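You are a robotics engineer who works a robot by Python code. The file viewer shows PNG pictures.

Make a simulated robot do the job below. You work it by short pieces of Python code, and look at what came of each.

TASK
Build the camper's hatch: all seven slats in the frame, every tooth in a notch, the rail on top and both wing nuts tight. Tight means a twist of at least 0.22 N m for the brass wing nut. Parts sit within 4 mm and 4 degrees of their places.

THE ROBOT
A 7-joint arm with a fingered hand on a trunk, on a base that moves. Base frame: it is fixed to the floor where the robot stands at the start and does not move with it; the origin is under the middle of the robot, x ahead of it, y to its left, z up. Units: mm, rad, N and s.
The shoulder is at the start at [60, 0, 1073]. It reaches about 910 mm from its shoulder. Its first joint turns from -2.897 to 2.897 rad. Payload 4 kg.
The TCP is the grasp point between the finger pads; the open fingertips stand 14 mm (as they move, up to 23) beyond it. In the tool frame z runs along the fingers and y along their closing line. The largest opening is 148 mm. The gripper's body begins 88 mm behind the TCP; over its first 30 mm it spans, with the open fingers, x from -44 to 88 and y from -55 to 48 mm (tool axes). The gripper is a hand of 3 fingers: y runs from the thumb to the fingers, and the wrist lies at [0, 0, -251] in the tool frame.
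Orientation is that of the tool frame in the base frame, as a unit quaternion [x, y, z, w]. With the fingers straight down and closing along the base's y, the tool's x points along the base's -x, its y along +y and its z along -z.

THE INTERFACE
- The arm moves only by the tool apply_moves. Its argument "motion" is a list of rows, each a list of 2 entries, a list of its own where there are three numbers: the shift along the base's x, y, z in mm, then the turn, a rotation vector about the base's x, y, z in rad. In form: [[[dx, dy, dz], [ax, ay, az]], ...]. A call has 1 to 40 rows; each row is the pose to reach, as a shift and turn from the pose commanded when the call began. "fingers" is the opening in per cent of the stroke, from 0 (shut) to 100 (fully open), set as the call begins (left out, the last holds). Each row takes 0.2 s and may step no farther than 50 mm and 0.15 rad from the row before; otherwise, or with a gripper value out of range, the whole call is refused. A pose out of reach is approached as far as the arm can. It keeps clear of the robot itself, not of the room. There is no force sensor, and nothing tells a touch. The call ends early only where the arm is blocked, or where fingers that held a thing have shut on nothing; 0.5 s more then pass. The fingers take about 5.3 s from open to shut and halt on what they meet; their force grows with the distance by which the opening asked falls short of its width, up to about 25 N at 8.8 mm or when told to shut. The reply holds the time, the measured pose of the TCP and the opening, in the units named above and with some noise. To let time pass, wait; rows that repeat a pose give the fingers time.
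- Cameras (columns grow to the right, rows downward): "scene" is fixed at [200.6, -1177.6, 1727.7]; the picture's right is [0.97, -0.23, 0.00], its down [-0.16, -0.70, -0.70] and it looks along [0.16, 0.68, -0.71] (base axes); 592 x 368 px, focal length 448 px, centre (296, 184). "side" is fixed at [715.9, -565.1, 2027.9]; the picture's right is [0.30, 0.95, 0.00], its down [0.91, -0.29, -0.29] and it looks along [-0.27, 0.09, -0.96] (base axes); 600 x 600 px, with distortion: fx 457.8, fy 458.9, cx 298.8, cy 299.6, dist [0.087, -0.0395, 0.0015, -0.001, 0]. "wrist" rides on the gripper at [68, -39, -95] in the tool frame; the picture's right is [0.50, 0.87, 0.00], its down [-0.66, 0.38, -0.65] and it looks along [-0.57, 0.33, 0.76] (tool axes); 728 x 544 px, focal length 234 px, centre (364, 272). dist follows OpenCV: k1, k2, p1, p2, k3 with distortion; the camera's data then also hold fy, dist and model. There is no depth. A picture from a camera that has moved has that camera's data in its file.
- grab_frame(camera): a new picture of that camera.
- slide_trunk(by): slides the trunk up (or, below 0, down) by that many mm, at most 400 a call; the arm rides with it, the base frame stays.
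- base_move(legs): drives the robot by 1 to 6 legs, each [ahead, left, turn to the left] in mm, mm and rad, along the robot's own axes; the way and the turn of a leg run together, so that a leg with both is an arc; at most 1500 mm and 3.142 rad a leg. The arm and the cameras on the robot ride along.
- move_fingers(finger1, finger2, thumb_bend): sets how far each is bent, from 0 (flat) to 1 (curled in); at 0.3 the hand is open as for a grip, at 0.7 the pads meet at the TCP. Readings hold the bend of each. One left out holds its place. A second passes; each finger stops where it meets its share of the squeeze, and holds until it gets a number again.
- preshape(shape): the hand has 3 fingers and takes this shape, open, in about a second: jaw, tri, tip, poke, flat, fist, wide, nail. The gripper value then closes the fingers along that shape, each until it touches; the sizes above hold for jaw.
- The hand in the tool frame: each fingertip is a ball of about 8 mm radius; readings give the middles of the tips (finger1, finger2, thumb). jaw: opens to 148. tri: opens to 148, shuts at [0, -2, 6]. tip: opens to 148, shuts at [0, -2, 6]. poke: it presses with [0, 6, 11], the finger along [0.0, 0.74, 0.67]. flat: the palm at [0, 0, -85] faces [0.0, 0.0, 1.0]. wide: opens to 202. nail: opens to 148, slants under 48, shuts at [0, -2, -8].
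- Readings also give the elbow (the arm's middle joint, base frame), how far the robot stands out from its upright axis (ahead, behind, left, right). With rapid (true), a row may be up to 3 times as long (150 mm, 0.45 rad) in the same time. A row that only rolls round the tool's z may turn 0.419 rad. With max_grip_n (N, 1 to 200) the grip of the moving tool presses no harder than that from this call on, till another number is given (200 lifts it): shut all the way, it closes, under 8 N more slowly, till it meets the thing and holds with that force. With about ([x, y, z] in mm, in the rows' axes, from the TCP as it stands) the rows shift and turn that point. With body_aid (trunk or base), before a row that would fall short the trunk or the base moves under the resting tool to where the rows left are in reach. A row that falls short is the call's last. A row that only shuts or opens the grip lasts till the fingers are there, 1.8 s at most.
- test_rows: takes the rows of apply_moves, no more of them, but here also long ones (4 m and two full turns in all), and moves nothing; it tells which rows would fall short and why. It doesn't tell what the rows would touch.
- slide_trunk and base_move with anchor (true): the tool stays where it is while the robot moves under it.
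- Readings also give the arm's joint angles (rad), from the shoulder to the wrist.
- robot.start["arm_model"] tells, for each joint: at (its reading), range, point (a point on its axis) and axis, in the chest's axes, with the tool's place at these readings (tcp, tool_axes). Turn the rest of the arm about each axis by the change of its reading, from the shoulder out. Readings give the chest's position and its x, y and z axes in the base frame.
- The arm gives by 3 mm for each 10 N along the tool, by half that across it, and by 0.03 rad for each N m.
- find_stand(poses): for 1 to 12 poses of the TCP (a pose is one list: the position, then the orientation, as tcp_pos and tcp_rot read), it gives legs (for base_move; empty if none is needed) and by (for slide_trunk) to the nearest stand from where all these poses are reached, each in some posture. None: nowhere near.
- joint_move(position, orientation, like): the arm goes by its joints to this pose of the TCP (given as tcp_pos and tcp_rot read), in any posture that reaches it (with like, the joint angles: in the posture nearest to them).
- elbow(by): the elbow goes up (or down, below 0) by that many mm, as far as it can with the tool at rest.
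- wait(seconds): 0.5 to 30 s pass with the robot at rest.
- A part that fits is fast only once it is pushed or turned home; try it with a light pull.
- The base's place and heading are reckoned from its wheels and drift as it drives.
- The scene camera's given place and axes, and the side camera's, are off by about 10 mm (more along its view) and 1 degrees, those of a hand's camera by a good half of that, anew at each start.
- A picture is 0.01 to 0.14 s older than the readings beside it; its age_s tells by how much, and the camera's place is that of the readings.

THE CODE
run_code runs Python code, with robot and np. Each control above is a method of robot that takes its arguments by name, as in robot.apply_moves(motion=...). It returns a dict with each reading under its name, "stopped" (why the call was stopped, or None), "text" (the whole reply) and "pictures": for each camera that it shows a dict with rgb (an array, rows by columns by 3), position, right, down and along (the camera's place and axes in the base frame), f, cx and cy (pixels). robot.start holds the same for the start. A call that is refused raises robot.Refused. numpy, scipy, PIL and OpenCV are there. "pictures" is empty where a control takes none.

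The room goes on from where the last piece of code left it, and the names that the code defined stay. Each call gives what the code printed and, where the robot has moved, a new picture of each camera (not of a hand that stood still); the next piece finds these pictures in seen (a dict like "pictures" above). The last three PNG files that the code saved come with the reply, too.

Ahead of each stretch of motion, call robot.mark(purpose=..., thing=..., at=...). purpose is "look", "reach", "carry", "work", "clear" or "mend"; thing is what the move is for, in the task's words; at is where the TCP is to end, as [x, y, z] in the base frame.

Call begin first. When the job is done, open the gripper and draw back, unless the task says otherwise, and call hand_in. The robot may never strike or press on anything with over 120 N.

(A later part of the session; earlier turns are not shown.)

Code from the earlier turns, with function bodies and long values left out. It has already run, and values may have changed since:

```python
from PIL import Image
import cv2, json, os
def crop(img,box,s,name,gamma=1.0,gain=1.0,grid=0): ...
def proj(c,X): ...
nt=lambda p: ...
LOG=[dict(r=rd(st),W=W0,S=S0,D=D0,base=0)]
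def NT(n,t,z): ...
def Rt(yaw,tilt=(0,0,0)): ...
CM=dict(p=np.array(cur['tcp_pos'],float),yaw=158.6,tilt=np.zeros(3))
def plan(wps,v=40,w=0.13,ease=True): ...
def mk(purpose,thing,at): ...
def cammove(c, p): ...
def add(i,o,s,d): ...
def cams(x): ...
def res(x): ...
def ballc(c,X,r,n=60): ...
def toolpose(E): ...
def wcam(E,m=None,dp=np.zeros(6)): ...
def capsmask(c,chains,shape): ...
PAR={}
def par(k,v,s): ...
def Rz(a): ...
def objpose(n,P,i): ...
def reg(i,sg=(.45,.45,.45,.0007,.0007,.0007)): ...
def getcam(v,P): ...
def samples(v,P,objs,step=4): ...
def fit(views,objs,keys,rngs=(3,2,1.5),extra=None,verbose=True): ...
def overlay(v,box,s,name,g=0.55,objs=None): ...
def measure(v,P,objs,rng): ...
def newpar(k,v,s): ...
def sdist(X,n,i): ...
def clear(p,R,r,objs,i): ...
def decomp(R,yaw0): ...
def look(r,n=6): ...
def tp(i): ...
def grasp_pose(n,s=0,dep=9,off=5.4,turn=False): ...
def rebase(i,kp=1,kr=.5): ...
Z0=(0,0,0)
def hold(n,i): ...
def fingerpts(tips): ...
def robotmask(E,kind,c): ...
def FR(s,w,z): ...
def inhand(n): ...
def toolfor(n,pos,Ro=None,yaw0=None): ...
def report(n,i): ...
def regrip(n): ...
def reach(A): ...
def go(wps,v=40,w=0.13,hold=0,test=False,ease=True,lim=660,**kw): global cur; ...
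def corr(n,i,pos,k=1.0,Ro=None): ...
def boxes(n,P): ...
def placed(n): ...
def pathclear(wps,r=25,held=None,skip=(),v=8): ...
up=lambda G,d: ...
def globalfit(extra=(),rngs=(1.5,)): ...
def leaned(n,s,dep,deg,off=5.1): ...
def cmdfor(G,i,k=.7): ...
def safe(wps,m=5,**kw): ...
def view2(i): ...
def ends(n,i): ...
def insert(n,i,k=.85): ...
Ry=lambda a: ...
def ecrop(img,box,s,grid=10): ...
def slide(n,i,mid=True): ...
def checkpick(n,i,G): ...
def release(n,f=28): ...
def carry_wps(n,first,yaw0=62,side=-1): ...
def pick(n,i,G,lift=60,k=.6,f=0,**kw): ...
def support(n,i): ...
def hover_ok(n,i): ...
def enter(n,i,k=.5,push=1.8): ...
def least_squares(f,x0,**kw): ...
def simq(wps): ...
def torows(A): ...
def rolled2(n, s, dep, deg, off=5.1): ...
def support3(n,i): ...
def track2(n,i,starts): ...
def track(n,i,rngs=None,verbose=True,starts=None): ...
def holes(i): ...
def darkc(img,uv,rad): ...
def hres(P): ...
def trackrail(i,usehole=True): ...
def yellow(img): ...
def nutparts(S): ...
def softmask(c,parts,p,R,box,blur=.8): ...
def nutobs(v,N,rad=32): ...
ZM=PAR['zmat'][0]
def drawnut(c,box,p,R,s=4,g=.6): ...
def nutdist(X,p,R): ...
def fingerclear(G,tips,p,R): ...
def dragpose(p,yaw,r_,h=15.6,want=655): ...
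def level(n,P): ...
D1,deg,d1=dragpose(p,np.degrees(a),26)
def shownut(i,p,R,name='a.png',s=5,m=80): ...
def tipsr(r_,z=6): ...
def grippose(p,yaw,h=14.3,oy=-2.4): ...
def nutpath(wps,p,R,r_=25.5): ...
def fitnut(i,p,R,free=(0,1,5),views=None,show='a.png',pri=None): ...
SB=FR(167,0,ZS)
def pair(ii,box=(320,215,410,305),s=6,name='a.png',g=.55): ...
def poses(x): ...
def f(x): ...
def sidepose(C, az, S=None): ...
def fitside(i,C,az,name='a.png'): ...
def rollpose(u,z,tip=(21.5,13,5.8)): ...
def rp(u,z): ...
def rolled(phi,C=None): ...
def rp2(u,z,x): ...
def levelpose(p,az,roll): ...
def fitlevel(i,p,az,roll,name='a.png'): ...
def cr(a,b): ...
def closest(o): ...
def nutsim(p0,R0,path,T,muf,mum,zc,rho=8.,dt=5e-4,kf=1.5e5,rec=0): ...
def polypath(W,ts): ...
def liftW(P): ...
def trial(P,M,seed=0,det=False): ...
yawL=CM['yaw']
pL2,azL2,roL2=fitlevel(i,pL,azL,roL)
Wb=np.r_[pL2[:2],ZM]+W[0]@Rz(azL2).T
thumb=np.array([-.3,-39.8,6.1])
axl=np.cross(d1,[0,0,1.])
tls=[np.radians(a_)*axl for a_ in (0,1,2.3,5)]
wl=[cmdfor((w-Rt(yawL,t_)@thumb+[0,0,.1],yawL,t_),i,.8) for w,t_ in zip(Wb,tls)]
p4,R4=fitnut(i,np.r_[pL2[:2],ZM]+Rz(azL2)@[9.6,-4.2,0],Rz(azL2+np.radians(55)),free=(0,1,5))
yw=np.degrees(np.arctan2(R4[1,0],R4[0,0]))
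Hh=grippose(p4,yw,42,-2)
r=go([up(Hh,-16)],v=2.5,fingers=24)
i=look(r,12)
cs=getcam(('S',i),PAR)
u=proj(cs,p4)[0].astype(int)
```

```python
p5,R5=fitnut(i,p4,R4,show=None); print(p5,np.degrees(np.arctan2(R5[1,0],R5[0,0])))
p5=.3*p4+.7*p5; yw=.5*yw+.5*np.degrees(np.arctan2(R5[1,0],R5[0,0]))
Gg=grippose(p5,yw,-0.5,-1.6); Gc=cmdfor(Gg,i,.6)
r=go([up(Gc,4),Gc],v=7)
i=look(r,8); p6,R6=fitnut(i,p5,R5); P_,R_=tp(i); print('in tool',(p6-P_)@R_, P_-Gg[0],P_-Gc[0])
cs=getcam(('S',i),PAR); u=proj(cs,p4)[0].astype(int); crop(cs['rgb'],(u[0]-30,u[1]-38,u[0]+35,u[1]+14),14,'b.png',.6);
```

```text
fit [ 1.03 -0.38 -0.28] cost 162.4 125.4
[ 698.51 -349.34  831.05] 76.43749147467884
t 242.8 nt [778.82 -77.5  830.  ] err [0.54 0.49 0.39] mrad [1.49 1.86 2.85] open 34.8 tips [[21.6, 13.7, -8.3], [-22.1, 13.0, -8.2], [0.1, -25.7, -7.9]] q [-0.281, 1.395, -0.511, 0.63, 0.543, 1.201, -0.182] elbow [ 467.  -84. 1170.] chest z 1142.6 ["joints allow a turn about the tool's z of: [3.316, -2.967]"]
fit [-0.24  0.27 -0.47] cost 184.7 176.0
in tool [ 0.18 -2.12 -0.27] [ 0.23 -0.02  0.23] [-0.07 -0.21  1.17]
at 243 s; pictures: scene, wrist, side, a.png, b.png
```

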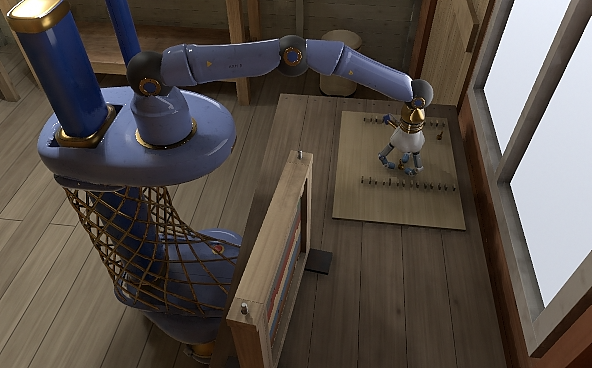

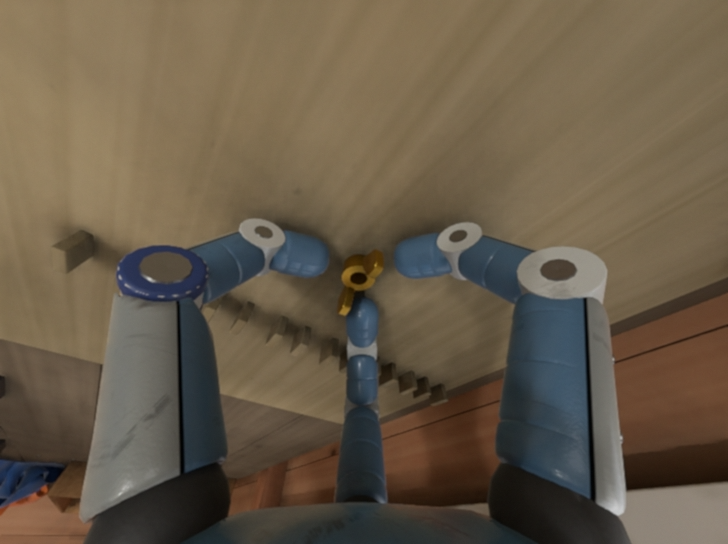

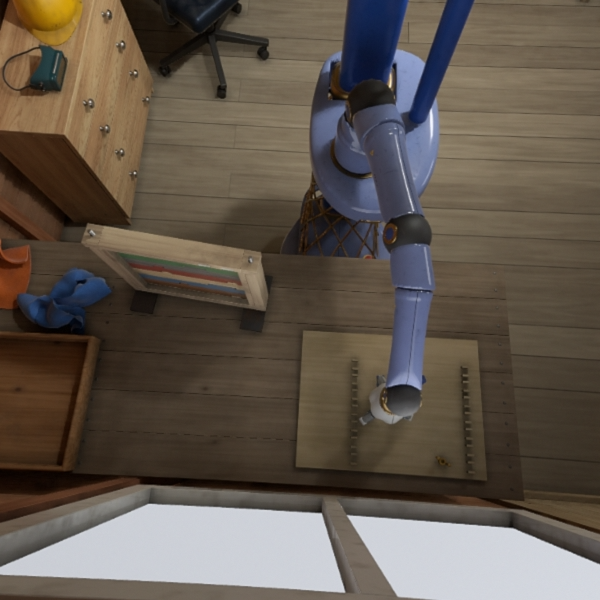

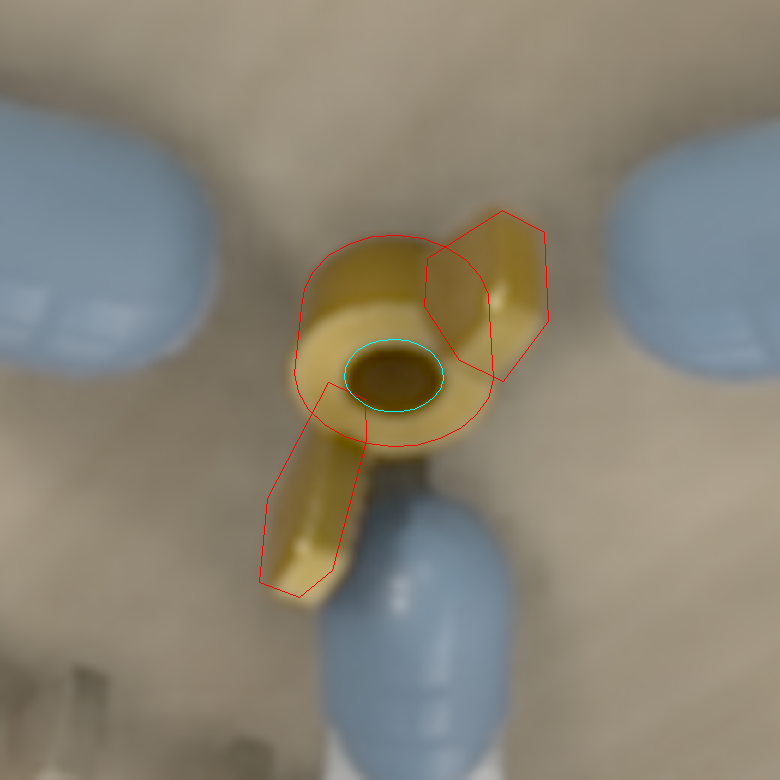

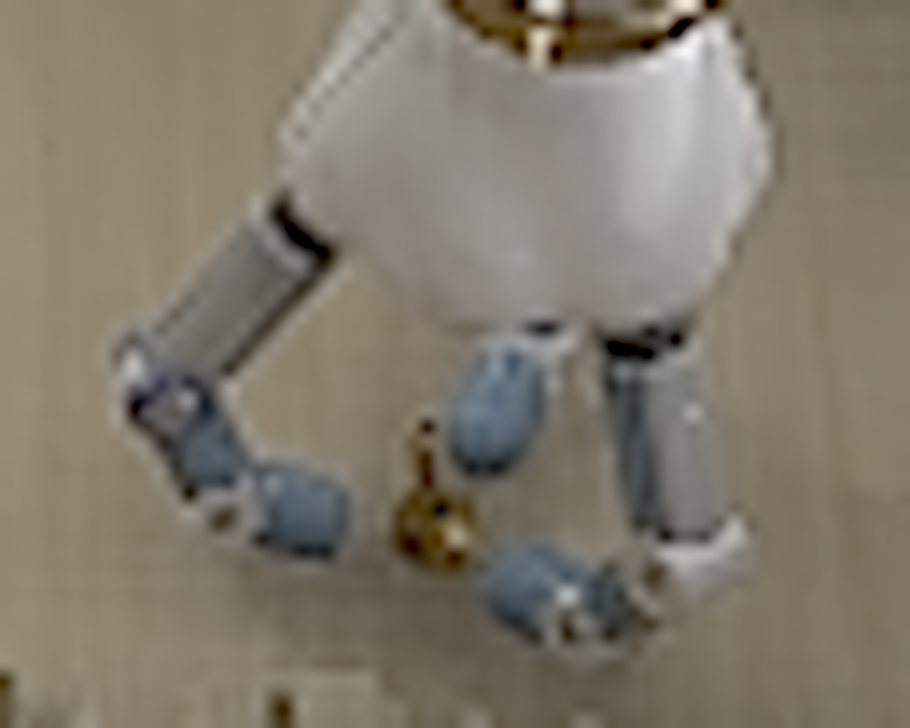

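```python
i0=i; Gc=up(Gc,-2.2)
r=go([Gc],v=7)
i=look(r,8); p6,R6=fitnut(i,p5,R5,show=None); P_,R_=tp(i); print('in tool',(p6-P_)@R_, P_-Gg[0],P_-Gc[0])
def shift(i0,i1,box,cam='W'):
    a,b=[cv2.cvtColor(LOG[k][cam]['rgb'].astype(np.float32),cv2.COLOR_RGB2GRAY) for k in (i0,i1)]; M=np.array([[1,0,box[0]],[0,1,box[1]]],np.float32)
    cc,M=cv2.findTransformECC(a[box[1]:box[3],box[0]:box[2]].copy(),b,M,cv2.MOTION_TRANSLATION,(3,100,1e-6),None,1); return (M[:,2]-box[:2]).round(2),round(cc,3)
print('nut',shift(i0,i,(338,246,390,292)),'thumb',shift(i0,i,(290,228,335,282)),'f1',shift(i0,i,(390,230,440,284)))
c=getcam(('W',i),PAR); print(proj(c,p6+[0,0,9])-proj(c,p6+[0,0,8]))
```

```text
t 243.3 nt [778.55 -79.31 828.1 ] err [-0.36 -1.11  0.69] mrad [1.49 1.86 2.85] open 34.8 tips [[21.6, 13.7, -8.3], [-22.1, 13.0, -8.2], [0.1, -25.7, -7.9]] q [-0.281, 1.4, -0.511, 0.625, 0.543, 1.199, -0.18] elbow [ 466.  -84. 1166.] chest z 1142.7 ["joints allow a turn about the tool's z of: [3.316, -2.967]"]
fit [-0.49  0.37 -0.31] cost 171.7 154.1
in tool [ 0.84 -2.66 -2.6 ] [ 0.35 -0.68 -2.1 ] [ 0.05 -0.87  1.03]
nut (array([-0.39,  1.82]), 0.98) thumb (array([-0.33,  0.2 ]), 0.995) f1 (array([0.03, 0.16]), 0.995)
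[[-0.04  1.44]]
at 243 s; pictures: scene, wrist, side
```

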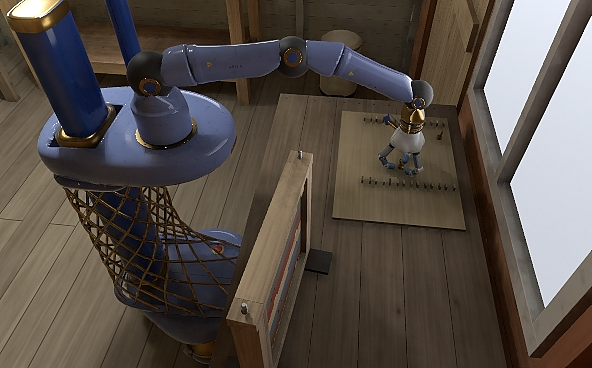

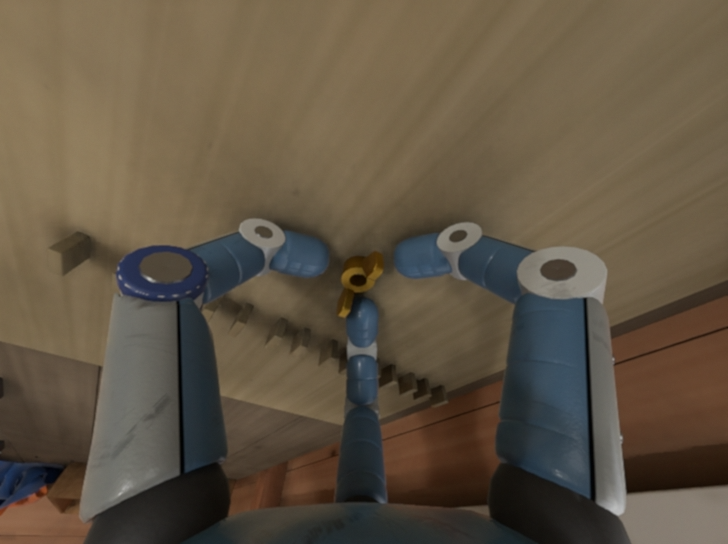

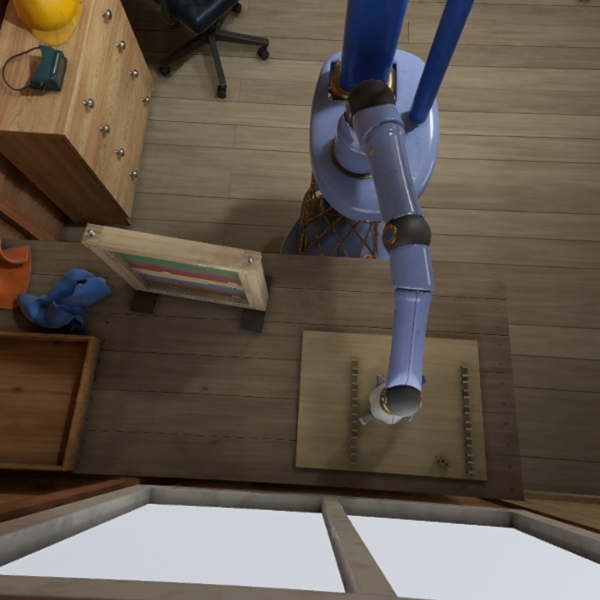

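```python
r=go([Gc],fingers=0,max_grip_n=5)
i0=i; i=look(r,10); P_,R_=tp(i); print(cur['bend'])
p6,R6=fitnut(i,p6,R6,free=range(6),pri=[1]*6); print('in tool',(p6-P_)@R_,R6)
pair([i0,i],(315,232,410,327),6,'b.png')
cs=getcam(('S',i),PAR); u=proj(cs,p4)[0].astype(int); crop(cs['rgb'],(u[0]-30,u[1]-38,u[0]+35,u[1]+14),14,'c.png',.6);
```

```text
t 245.2 nt [778.33 -79.29 827.8 ] err [-0.56 -1.01  0.39] mrad [1.82 4.67 2.85] open 12.7 tips [[11.5, 6.0, -9.2], [-11.1, 8.4, -9.0], [-0.7, -15.2, -8.6]] q [-0.279, 1.4, -0.511, 0.625, 0.543, 1.201, -0.18] elbow [ 466.  -84. 1166.] chest z 1142.6 ["joints allow a turn about the tool's z of: [3.316, -2.967]"]
[0.73, 0.72, 0.59]
fit [-1.24 -1.28  1.09 -0.67  0.05  1.9 ] cost 100.7 78.9
in tool [-0.31 -3.21 -3.9 ] [[ 0.16 -0.99  0.  ]
 [ 0.99  0.16  0.03]
 [-0.03 -0.    1.  ]]
at 245 s; pictures: scene, wrist, side, a.png, b.png, c.png
```

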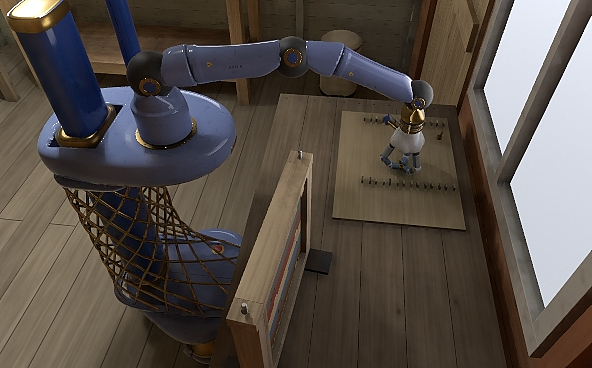

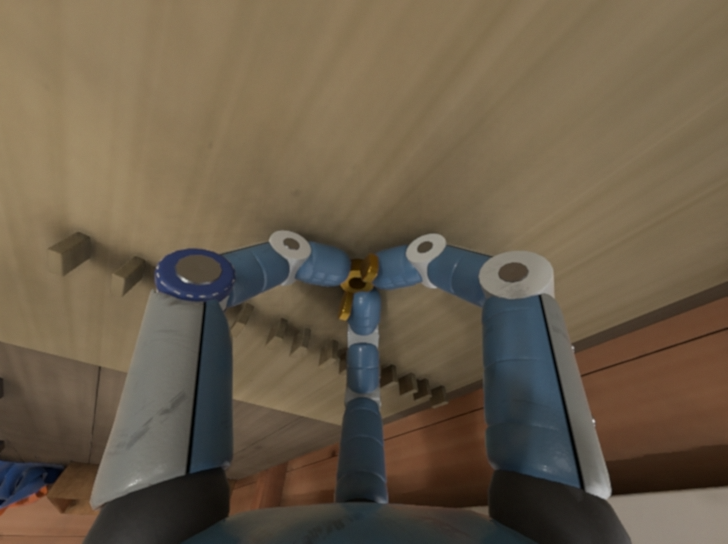

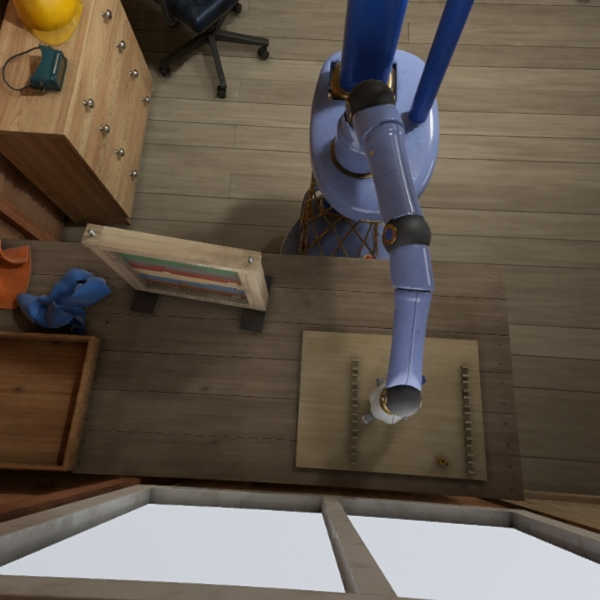

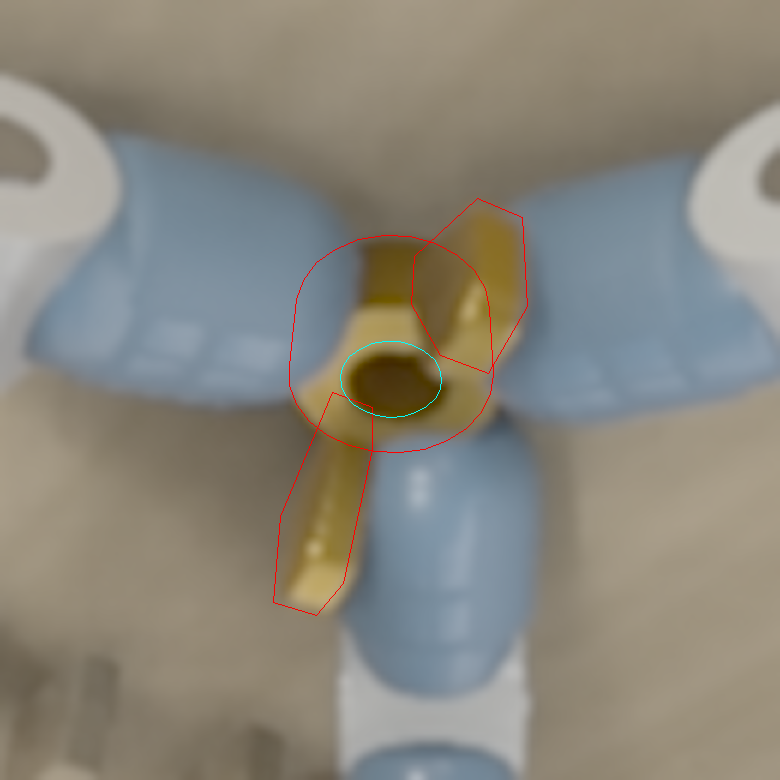

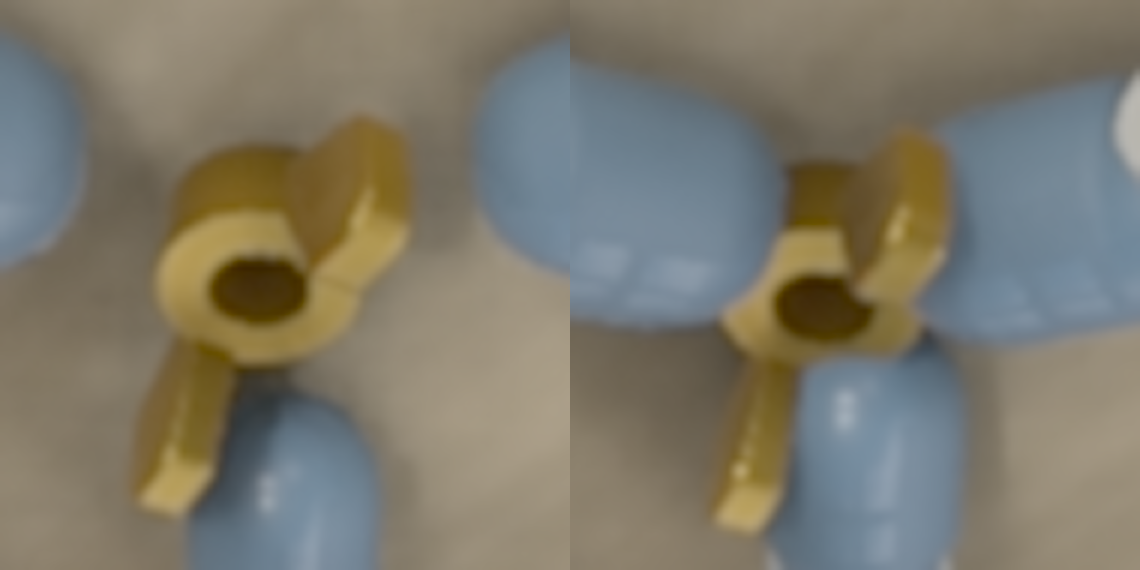

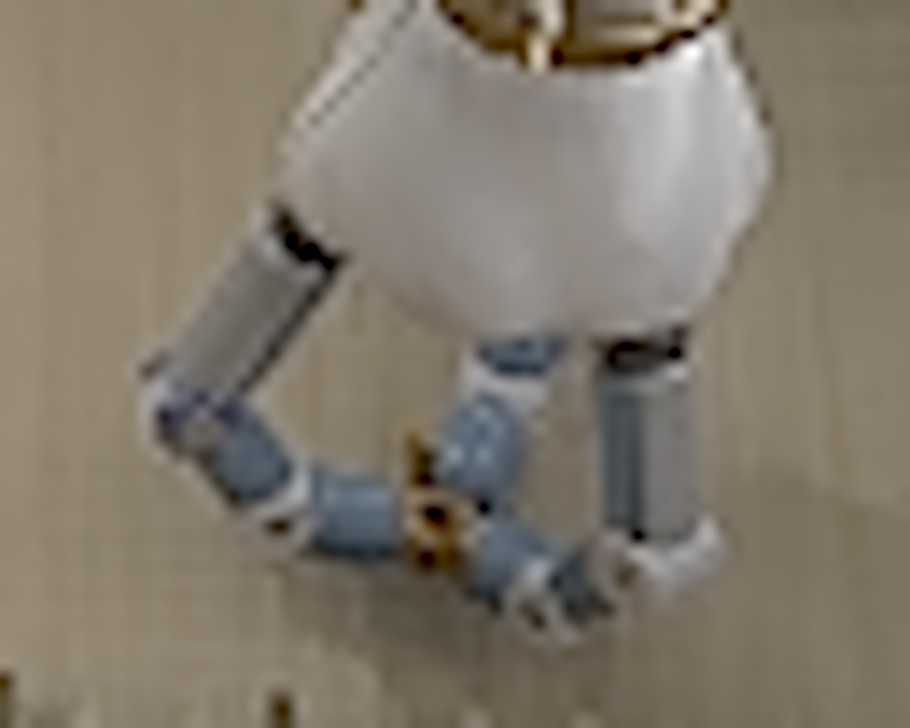

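```python
mk('carry','wing nut',SB+[0,0,-3])
iG=i
r=go([up(Gc,4)],v=4)
i=look(r,10); P_,R_=tp(i)
pair([iG,i],(315,232,410,327),6,'b.png'); print('nut',shift(iG,i,(343,252,382,295)),'thumb',shift(iG,i,(305,240,345,285)))
```

```text
t 245.8 nt [777.99 -78.67 832.8 ] err [-0.66 -0.31  1.39] mrad [1.49 1.86 2.85] open 12.6 tips [[9.8, 5.7, -9.2], [-12.4, 6.9, -9.0], [-0.7, -15.2, -8.6]] q [-0.284, 1.384, -0.511, 0.648, 0.543, 1.196, -0.185] elbow [ 463.  -81. 1175.] chest z 1142.6 ["joints allow a turn about the tool's z of: [3.316, -2.967]"]
nut (array([0.15, 0.01]), 0.983) thumb (array([ 0.15, -0.1 ]), 0.991)
at 246 s; pictures: scene, wrist, side, b.png
```

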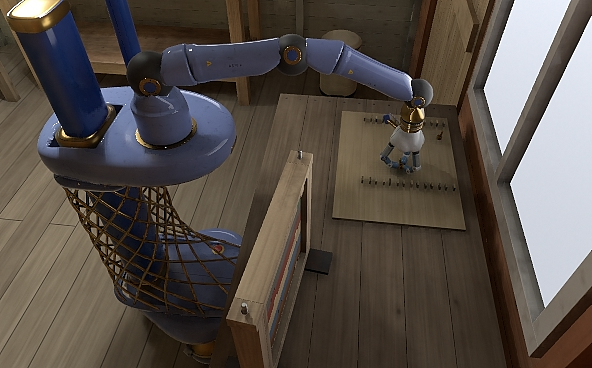

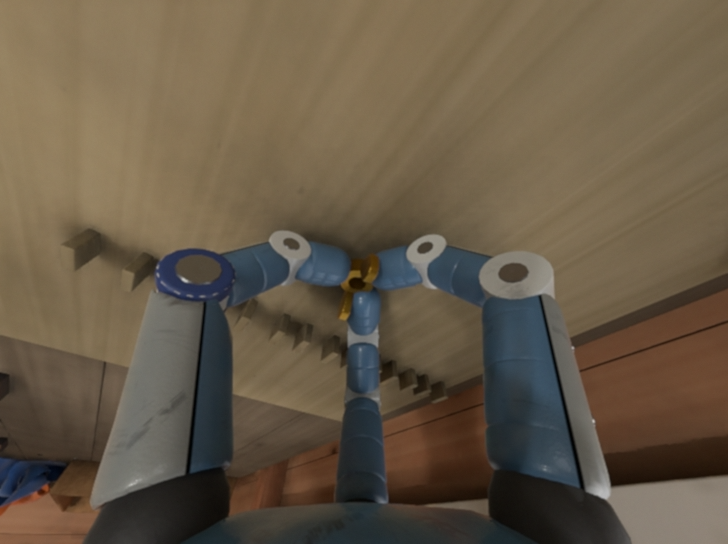

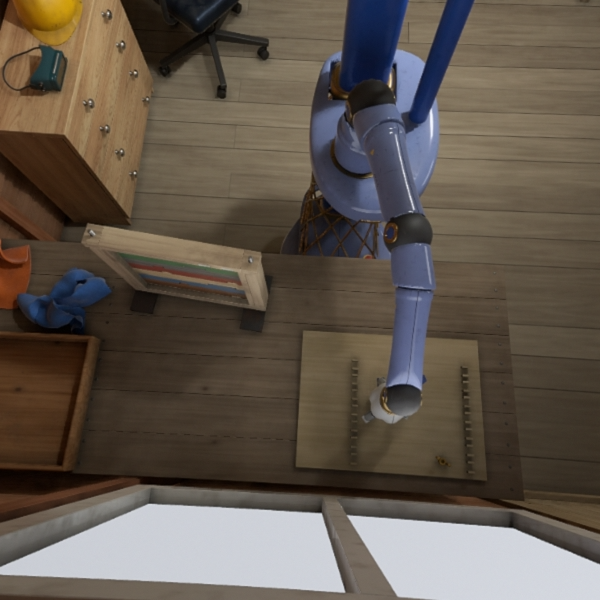

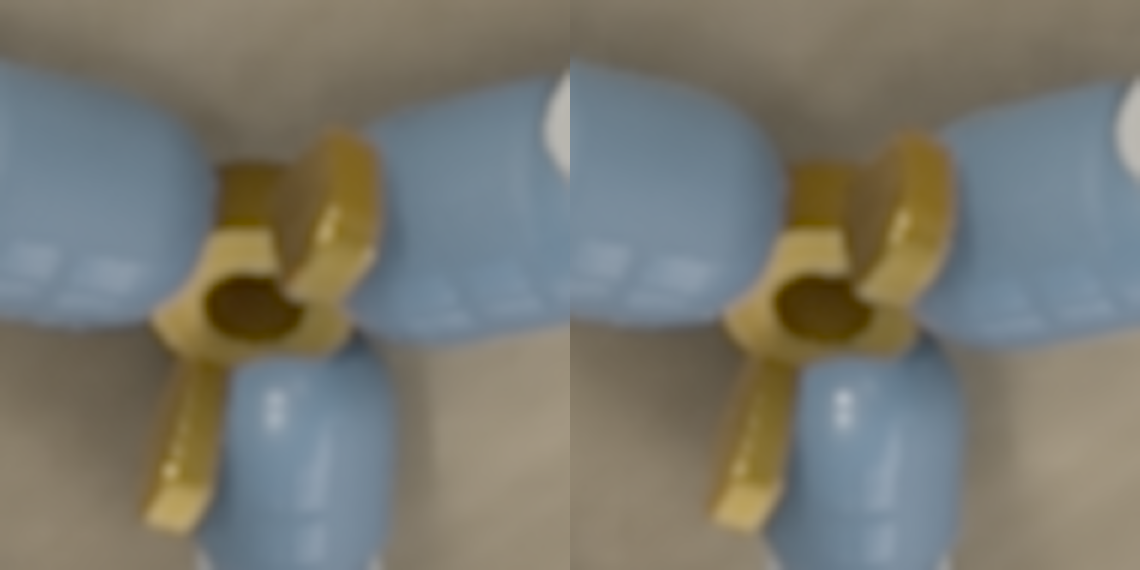

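```python
gp=np.array([-1.2,-2.7,-2.6]); gR=R_.T@Rz(np.radians(81))
def onstud(S,dz,yaw,tilt=Z0): return (S+[0,0,dz]-Rt(yaw,tilt)@gp,yaw,tilt)
i1=i
r=go([up(Gc,26)],v=8)
i=look(r,8); print('nut',shift(i1,i,(343,252,382,295)),'thumb',shift(i1,i,(305,240,345,285))); pair([i1,i],(315,232,410,327),6,'b.png')
wps=[(NT(740,-100,960),82,Z0),(NT(640,-210,1150),98,Z0),(NT(560,-335,1200),110,Z0),onstud(SB,26,118)]
safe(wps,r=45); print(simq(wps)[::8])
```

```text
t 247.1 nt [780.34 -76.71 853.6 ] err [2.24 0.69 0.19] mrad [1.49 1.86 2.85] open 11.9 tips [[9.7, 7.1, -7.7], [-11.8, 7.6, -8.1], [-0.7, -15.2, -8.6]] q [-0.284, 1.353, -0.513, 0.642, 0.532, 1.229, -0.18] elbow [ 466.  -83. 1186.] chest z 1142.6 ["joints allow a turn about the tool's z of: [3.316, -2.967]"]
nut (array([0.32, 0.3 ]), 0.759) thumb (array([-0.3 ,  1.23]), 0.861)
clear {'stud1': (23.9, 0.95), 'rail': (27.8, 1.0)} reach 644.5
17 reach 641.0 every row is in reach
fingertips at the last pose, as now bent (base frame): [[348.0, -544.0, 1190.0], [358.0, -564.0, 1190.0], [333.0, -563.0, 1190.0]]
[[-0.3   1.31 -0.51  0.72  0.53  1.21 -0.2 ]
 [-0.35  1.08 -0.53  0.97  0.5   1.2  -0.33]
 [-0.37  0.88 -0.55  1.14  0.44  1.23 -0.45]
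 [-0.36  0.72 -0.58  1.22  0.38  1.3  -0.58]
 [-0.32  0.57 -0.6   1.28  0.32  1.38 -0.73]
 [-0.25  0.45 -0.62  1.35  0.26  1.43 -0.93]
 [-0.14  0.37 -0.64  1.38  0.22  1.47 -1.16]
 [-0.01  0.34 -0.66  1.44  0.21  1.44 -1.46]]
at 247 s; pictures: scene, wrist, side, b.png
```

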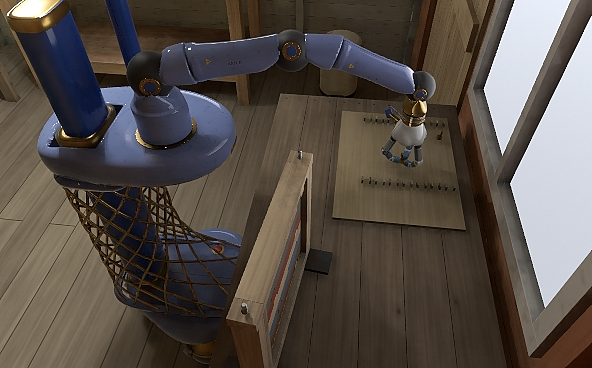

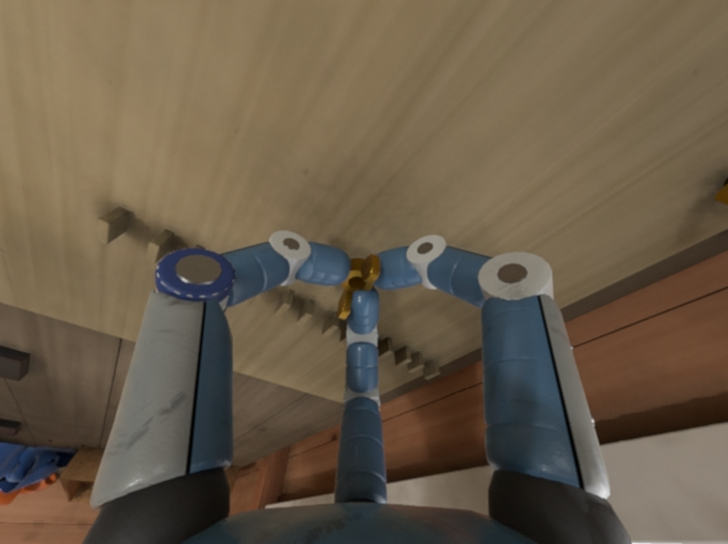

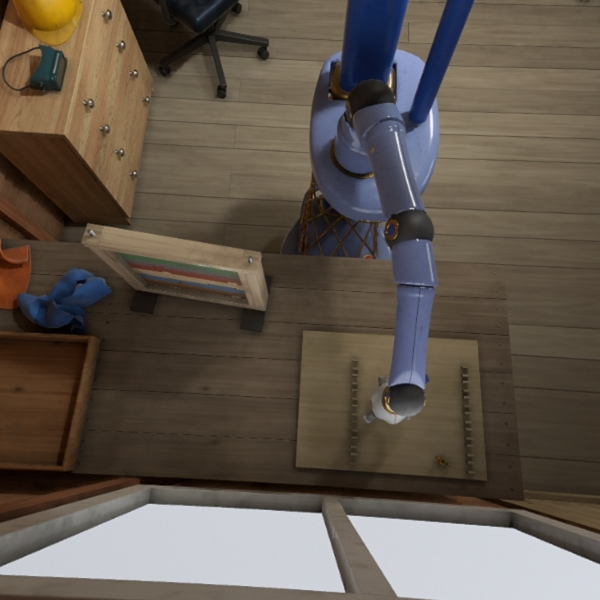

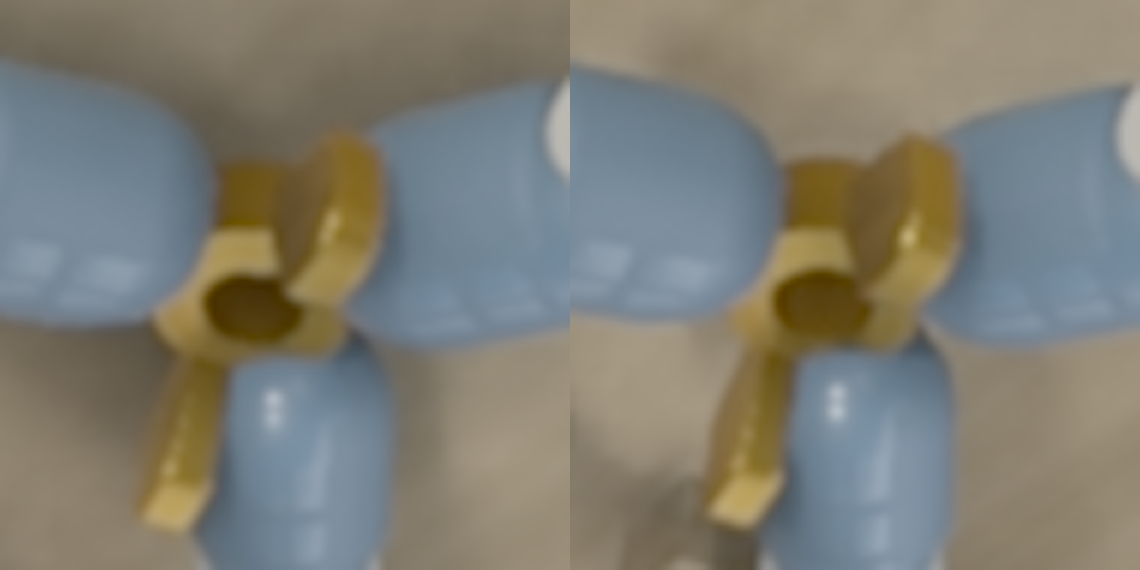

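```python
i2=i
r=go([(NT(715,-85,866),80,Z0)],v=10)
i=look(r,10); pair([i1,i2,i],(335,245,390,325),8,'b.png')
def ymask(k,box=(330,240,395,330)): return yellow(LOG[k]['W']['rgb'][box[1]:box[3],box[0]:box[2]])
for k in (iG,i1,i2,i):
    m=ymask(k); yy,xx=np.mgrid[:m.shape[0],:m.shape[1]]; print(k,m.sum().round(),((m*xx).sum()/m.sum()).round(2),((m*yy).sum()/m.sum()).round(2))
```

```text
t 249.3 nt [714.69 -84.95 867.4 ] err [-0.27  0.16  1.4 ] mrad [ 0.49  5.63 -2.43] open 11.7 tips [[10.6, 6.9, -7.2], [-11.8, 7.6, -8.1], [-0.7, -15.2, -8.6]] q [-0.422, 1.091, -0.536, 1.208, 0.569, 0.995, -0.38] elbow [ 430.  -51. 1270.] chest z 1144.3 ["joints allow a turn about the tool's z of: [3.665, -3.316]"]
81 1204.0 25.68 44.66
82 1241.0 25.79 43.84
83 1359.0 27.64 43.8
84 1413.0 27.31 42.54
at 249 s; pictures: scene, wrist, side, b.png
```

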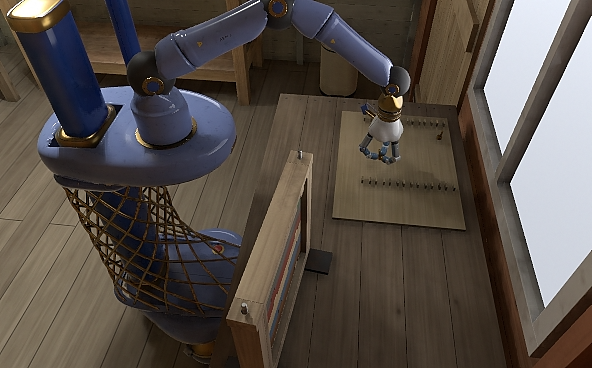

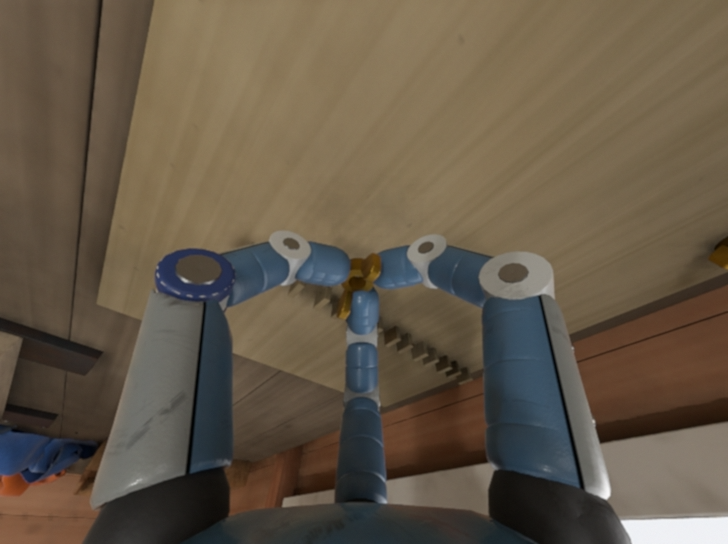

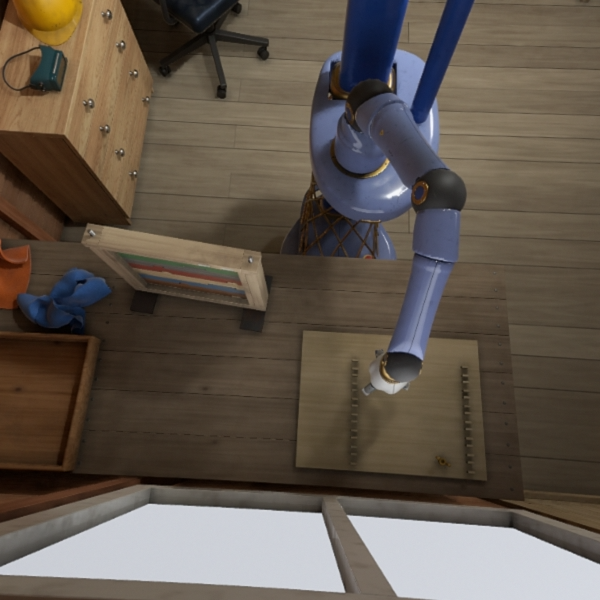

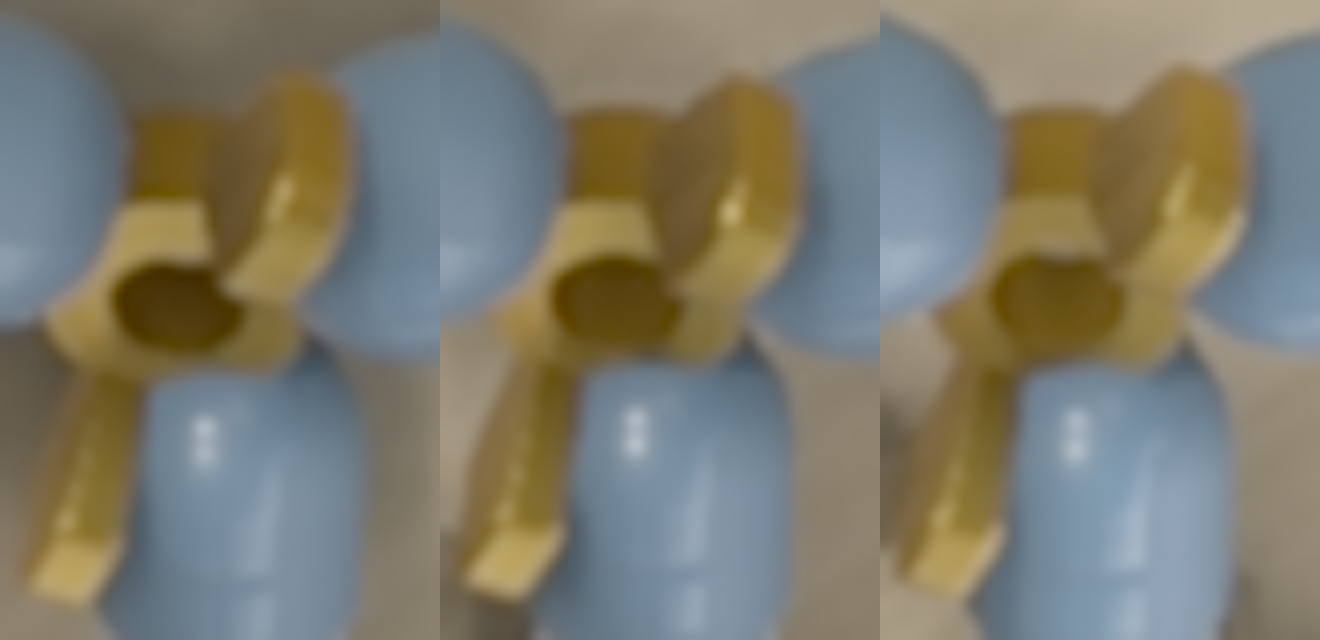

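```python
i3=i
wps=[(NT(690,-110,965),86,Z0),(NT(615,-225,1155),102,Z0),(NT(555,-340,1200),113,Z0),onstud(SB,22,120)]
safe(wps,r=45)
r=go(wps,v=36)
i=look(r,14); pair([i2,i3,i],(335,245,390,325),8,'b.png')
def studlines(im,c,S,box,s,col=(255,0,0)):
    a=np.linspace(0,2*np.pi,30)
    for z,r_ in ((0,3.3),(-1,4),(-18,4)):
        uv=proj(c,S+np.stack([r_*np.cos(a),r_*np.sin(a),0*a+z],1)); cv2.polylines(im,[((uv-box[:2])*s).astype(np.int32)],True,col,1)
c=getcam(('W',i),PAR); box=(310,200,410,325); P_,R_=tp(i); im=drawnut(c,box,P_+R_@gp,R_@gR,8,.7); studlines(im,c,SB,box,8,(0,255,0)); Image.fromarray(im).save('a.png')
```

```text
clear {'stud1': (23.0, 0.94), 'rail': (23.7, 1.0)} reach 581.7
16 reach 579.0 every row is in reach
fingertips at the last pose, as now bent (base frame): [[347.0, -543.0, 1186.0], [359.0, -563.0, 1186.0], [333.0, -564.0, 1186.0]]
t 253.2 nt [ 519.27 -396.82 1179.2 ] err [-1.85  0.94  1.8 ] mrad [ 1.73 -1.   -4.49] open 11.8 tips [[10.6, 6.9, -7.2], [-11.8, 7.6, -8.1], [-0.7, -15.2, -8.6]] q [0.033, 0.339, -0.681, 1.485, 0.216, 1.395, -1.62] elbow [ 272. -186. 1453.] chest z 1144.6 ["joints allow a turn about the tool's z of: [5.236, -1.396]"]
at 253 s; pictures: scene, wrist, side, b.png, a.png
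```

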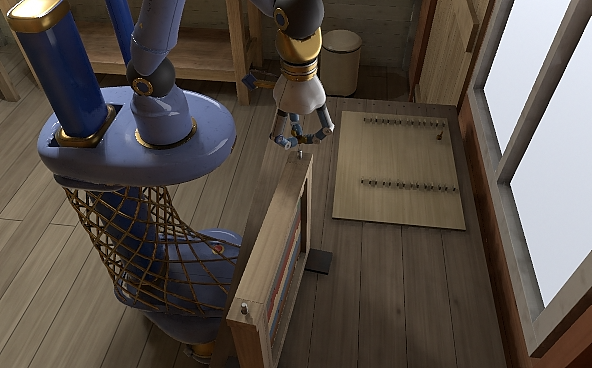

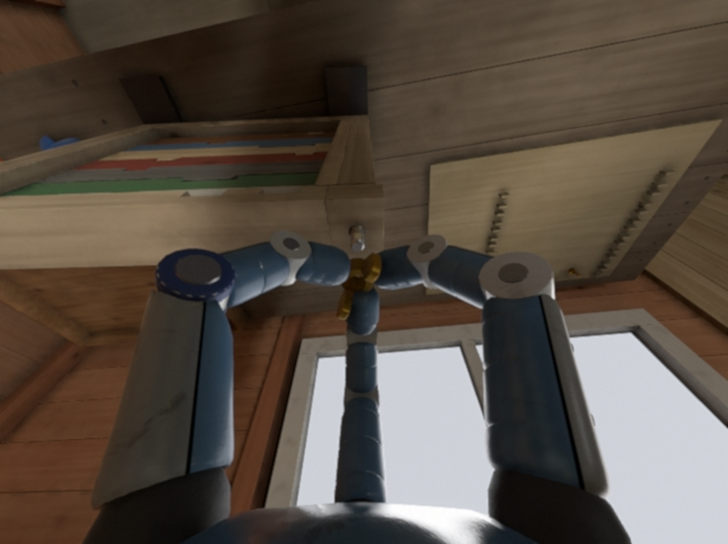

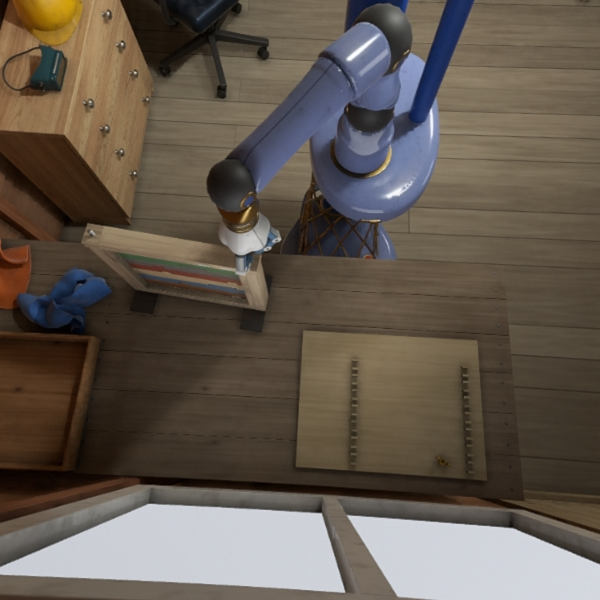

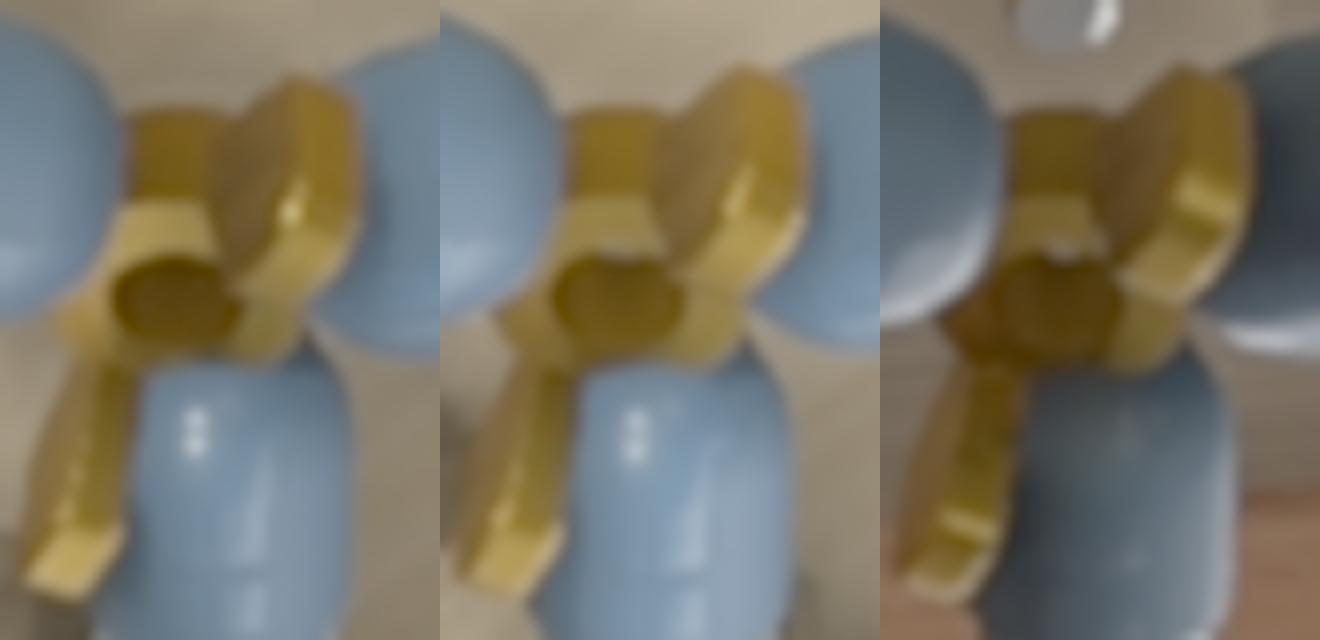

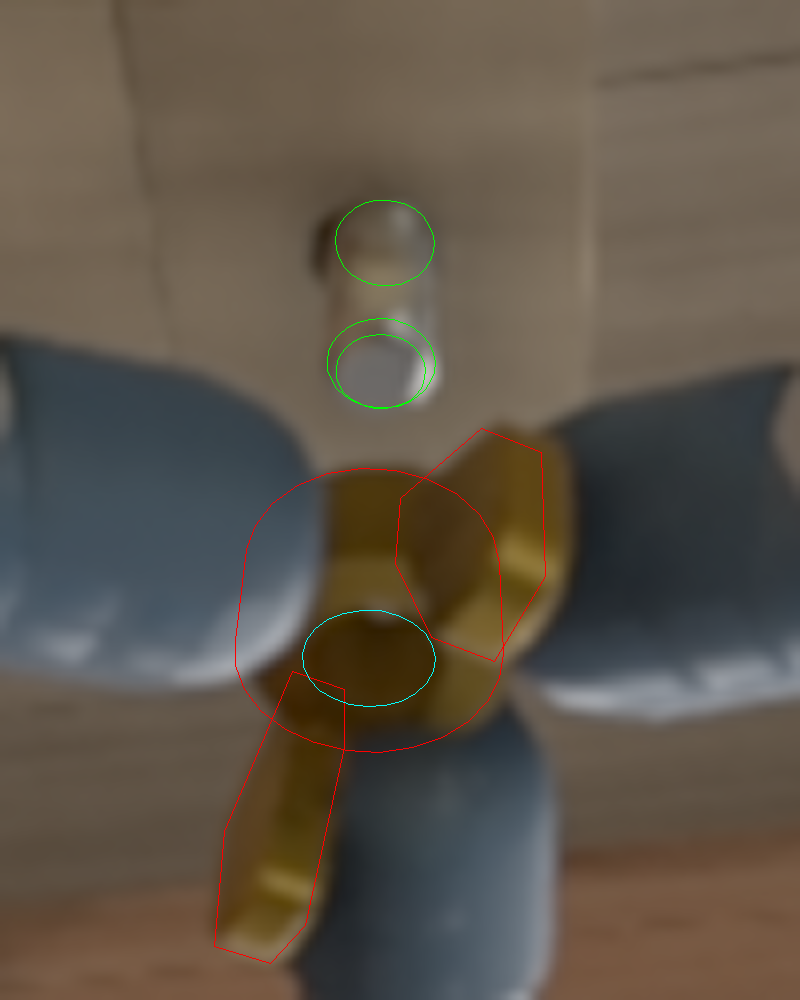

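```python
iB1=i; gp=np.array([-1.0,-2.15,-2.45]); gR=Rz(np.radians(2))@gR
r=go([cmdfor(onstud(SB,19,188),i,.6)],w=.25)
i=look(r,14)
def showstud(i,S,name='a.png',box=(310,200,410,325),s=8):
    c=getcam(('W',i),PAR); P_,R_=tp(i); im=drawnut(c,box,P_+R_@gp,R_@gR,s,.7); studlines(im,c,S,box,s,(0,255,0)); Image.fromarray(im).save(name); print('nut-stud',P_+R_@gp-S,'stud px',proj(c,S))
def showscene(i,S,name='b.png',m=26,s=18,held=True):
    c=getcam(('S',i),PAR); u=proj(c,S)[0].astype(int); box=(u[0]-m,u[1]-m,u[0]+m,u[1]+m); P_,R_=tp(i); im=drawnut(c,box,P_+R_@gp,R_@gR,s,.7) if held else crop(c['rgb'],box,s,None,.7); studlines(im,c,S,box,s,(0,255,0)); Image.fromarray(im).save(name)
showstud(i,SB); showscene(i,SB)
```

```text
t 254.9 nt [ 519.93 -398.28 1174.3 ] err [0.4  0.2  0.98] mrad [-1.15 -0.89  2.67] open 12.7 tips [[11.7, 6.2, -8.1], [-11.8, 7.6, -8.1], [-0.1, -16.3, -8.2]] q [0.168, 0.311, -0.496, 1.496, 0.147, 1.37, -2.759] elbow [ 265. -198. 1455.] chest z 1142.5 ["joints allow a turn about the tool's z of: [6.283, -0.349]"]
nut-stud [ 0.54  0.39 18.75] stud px [[358.46 248.57]]
at 255 s; pictures: scene, wrist, side, a.png, b.png
```

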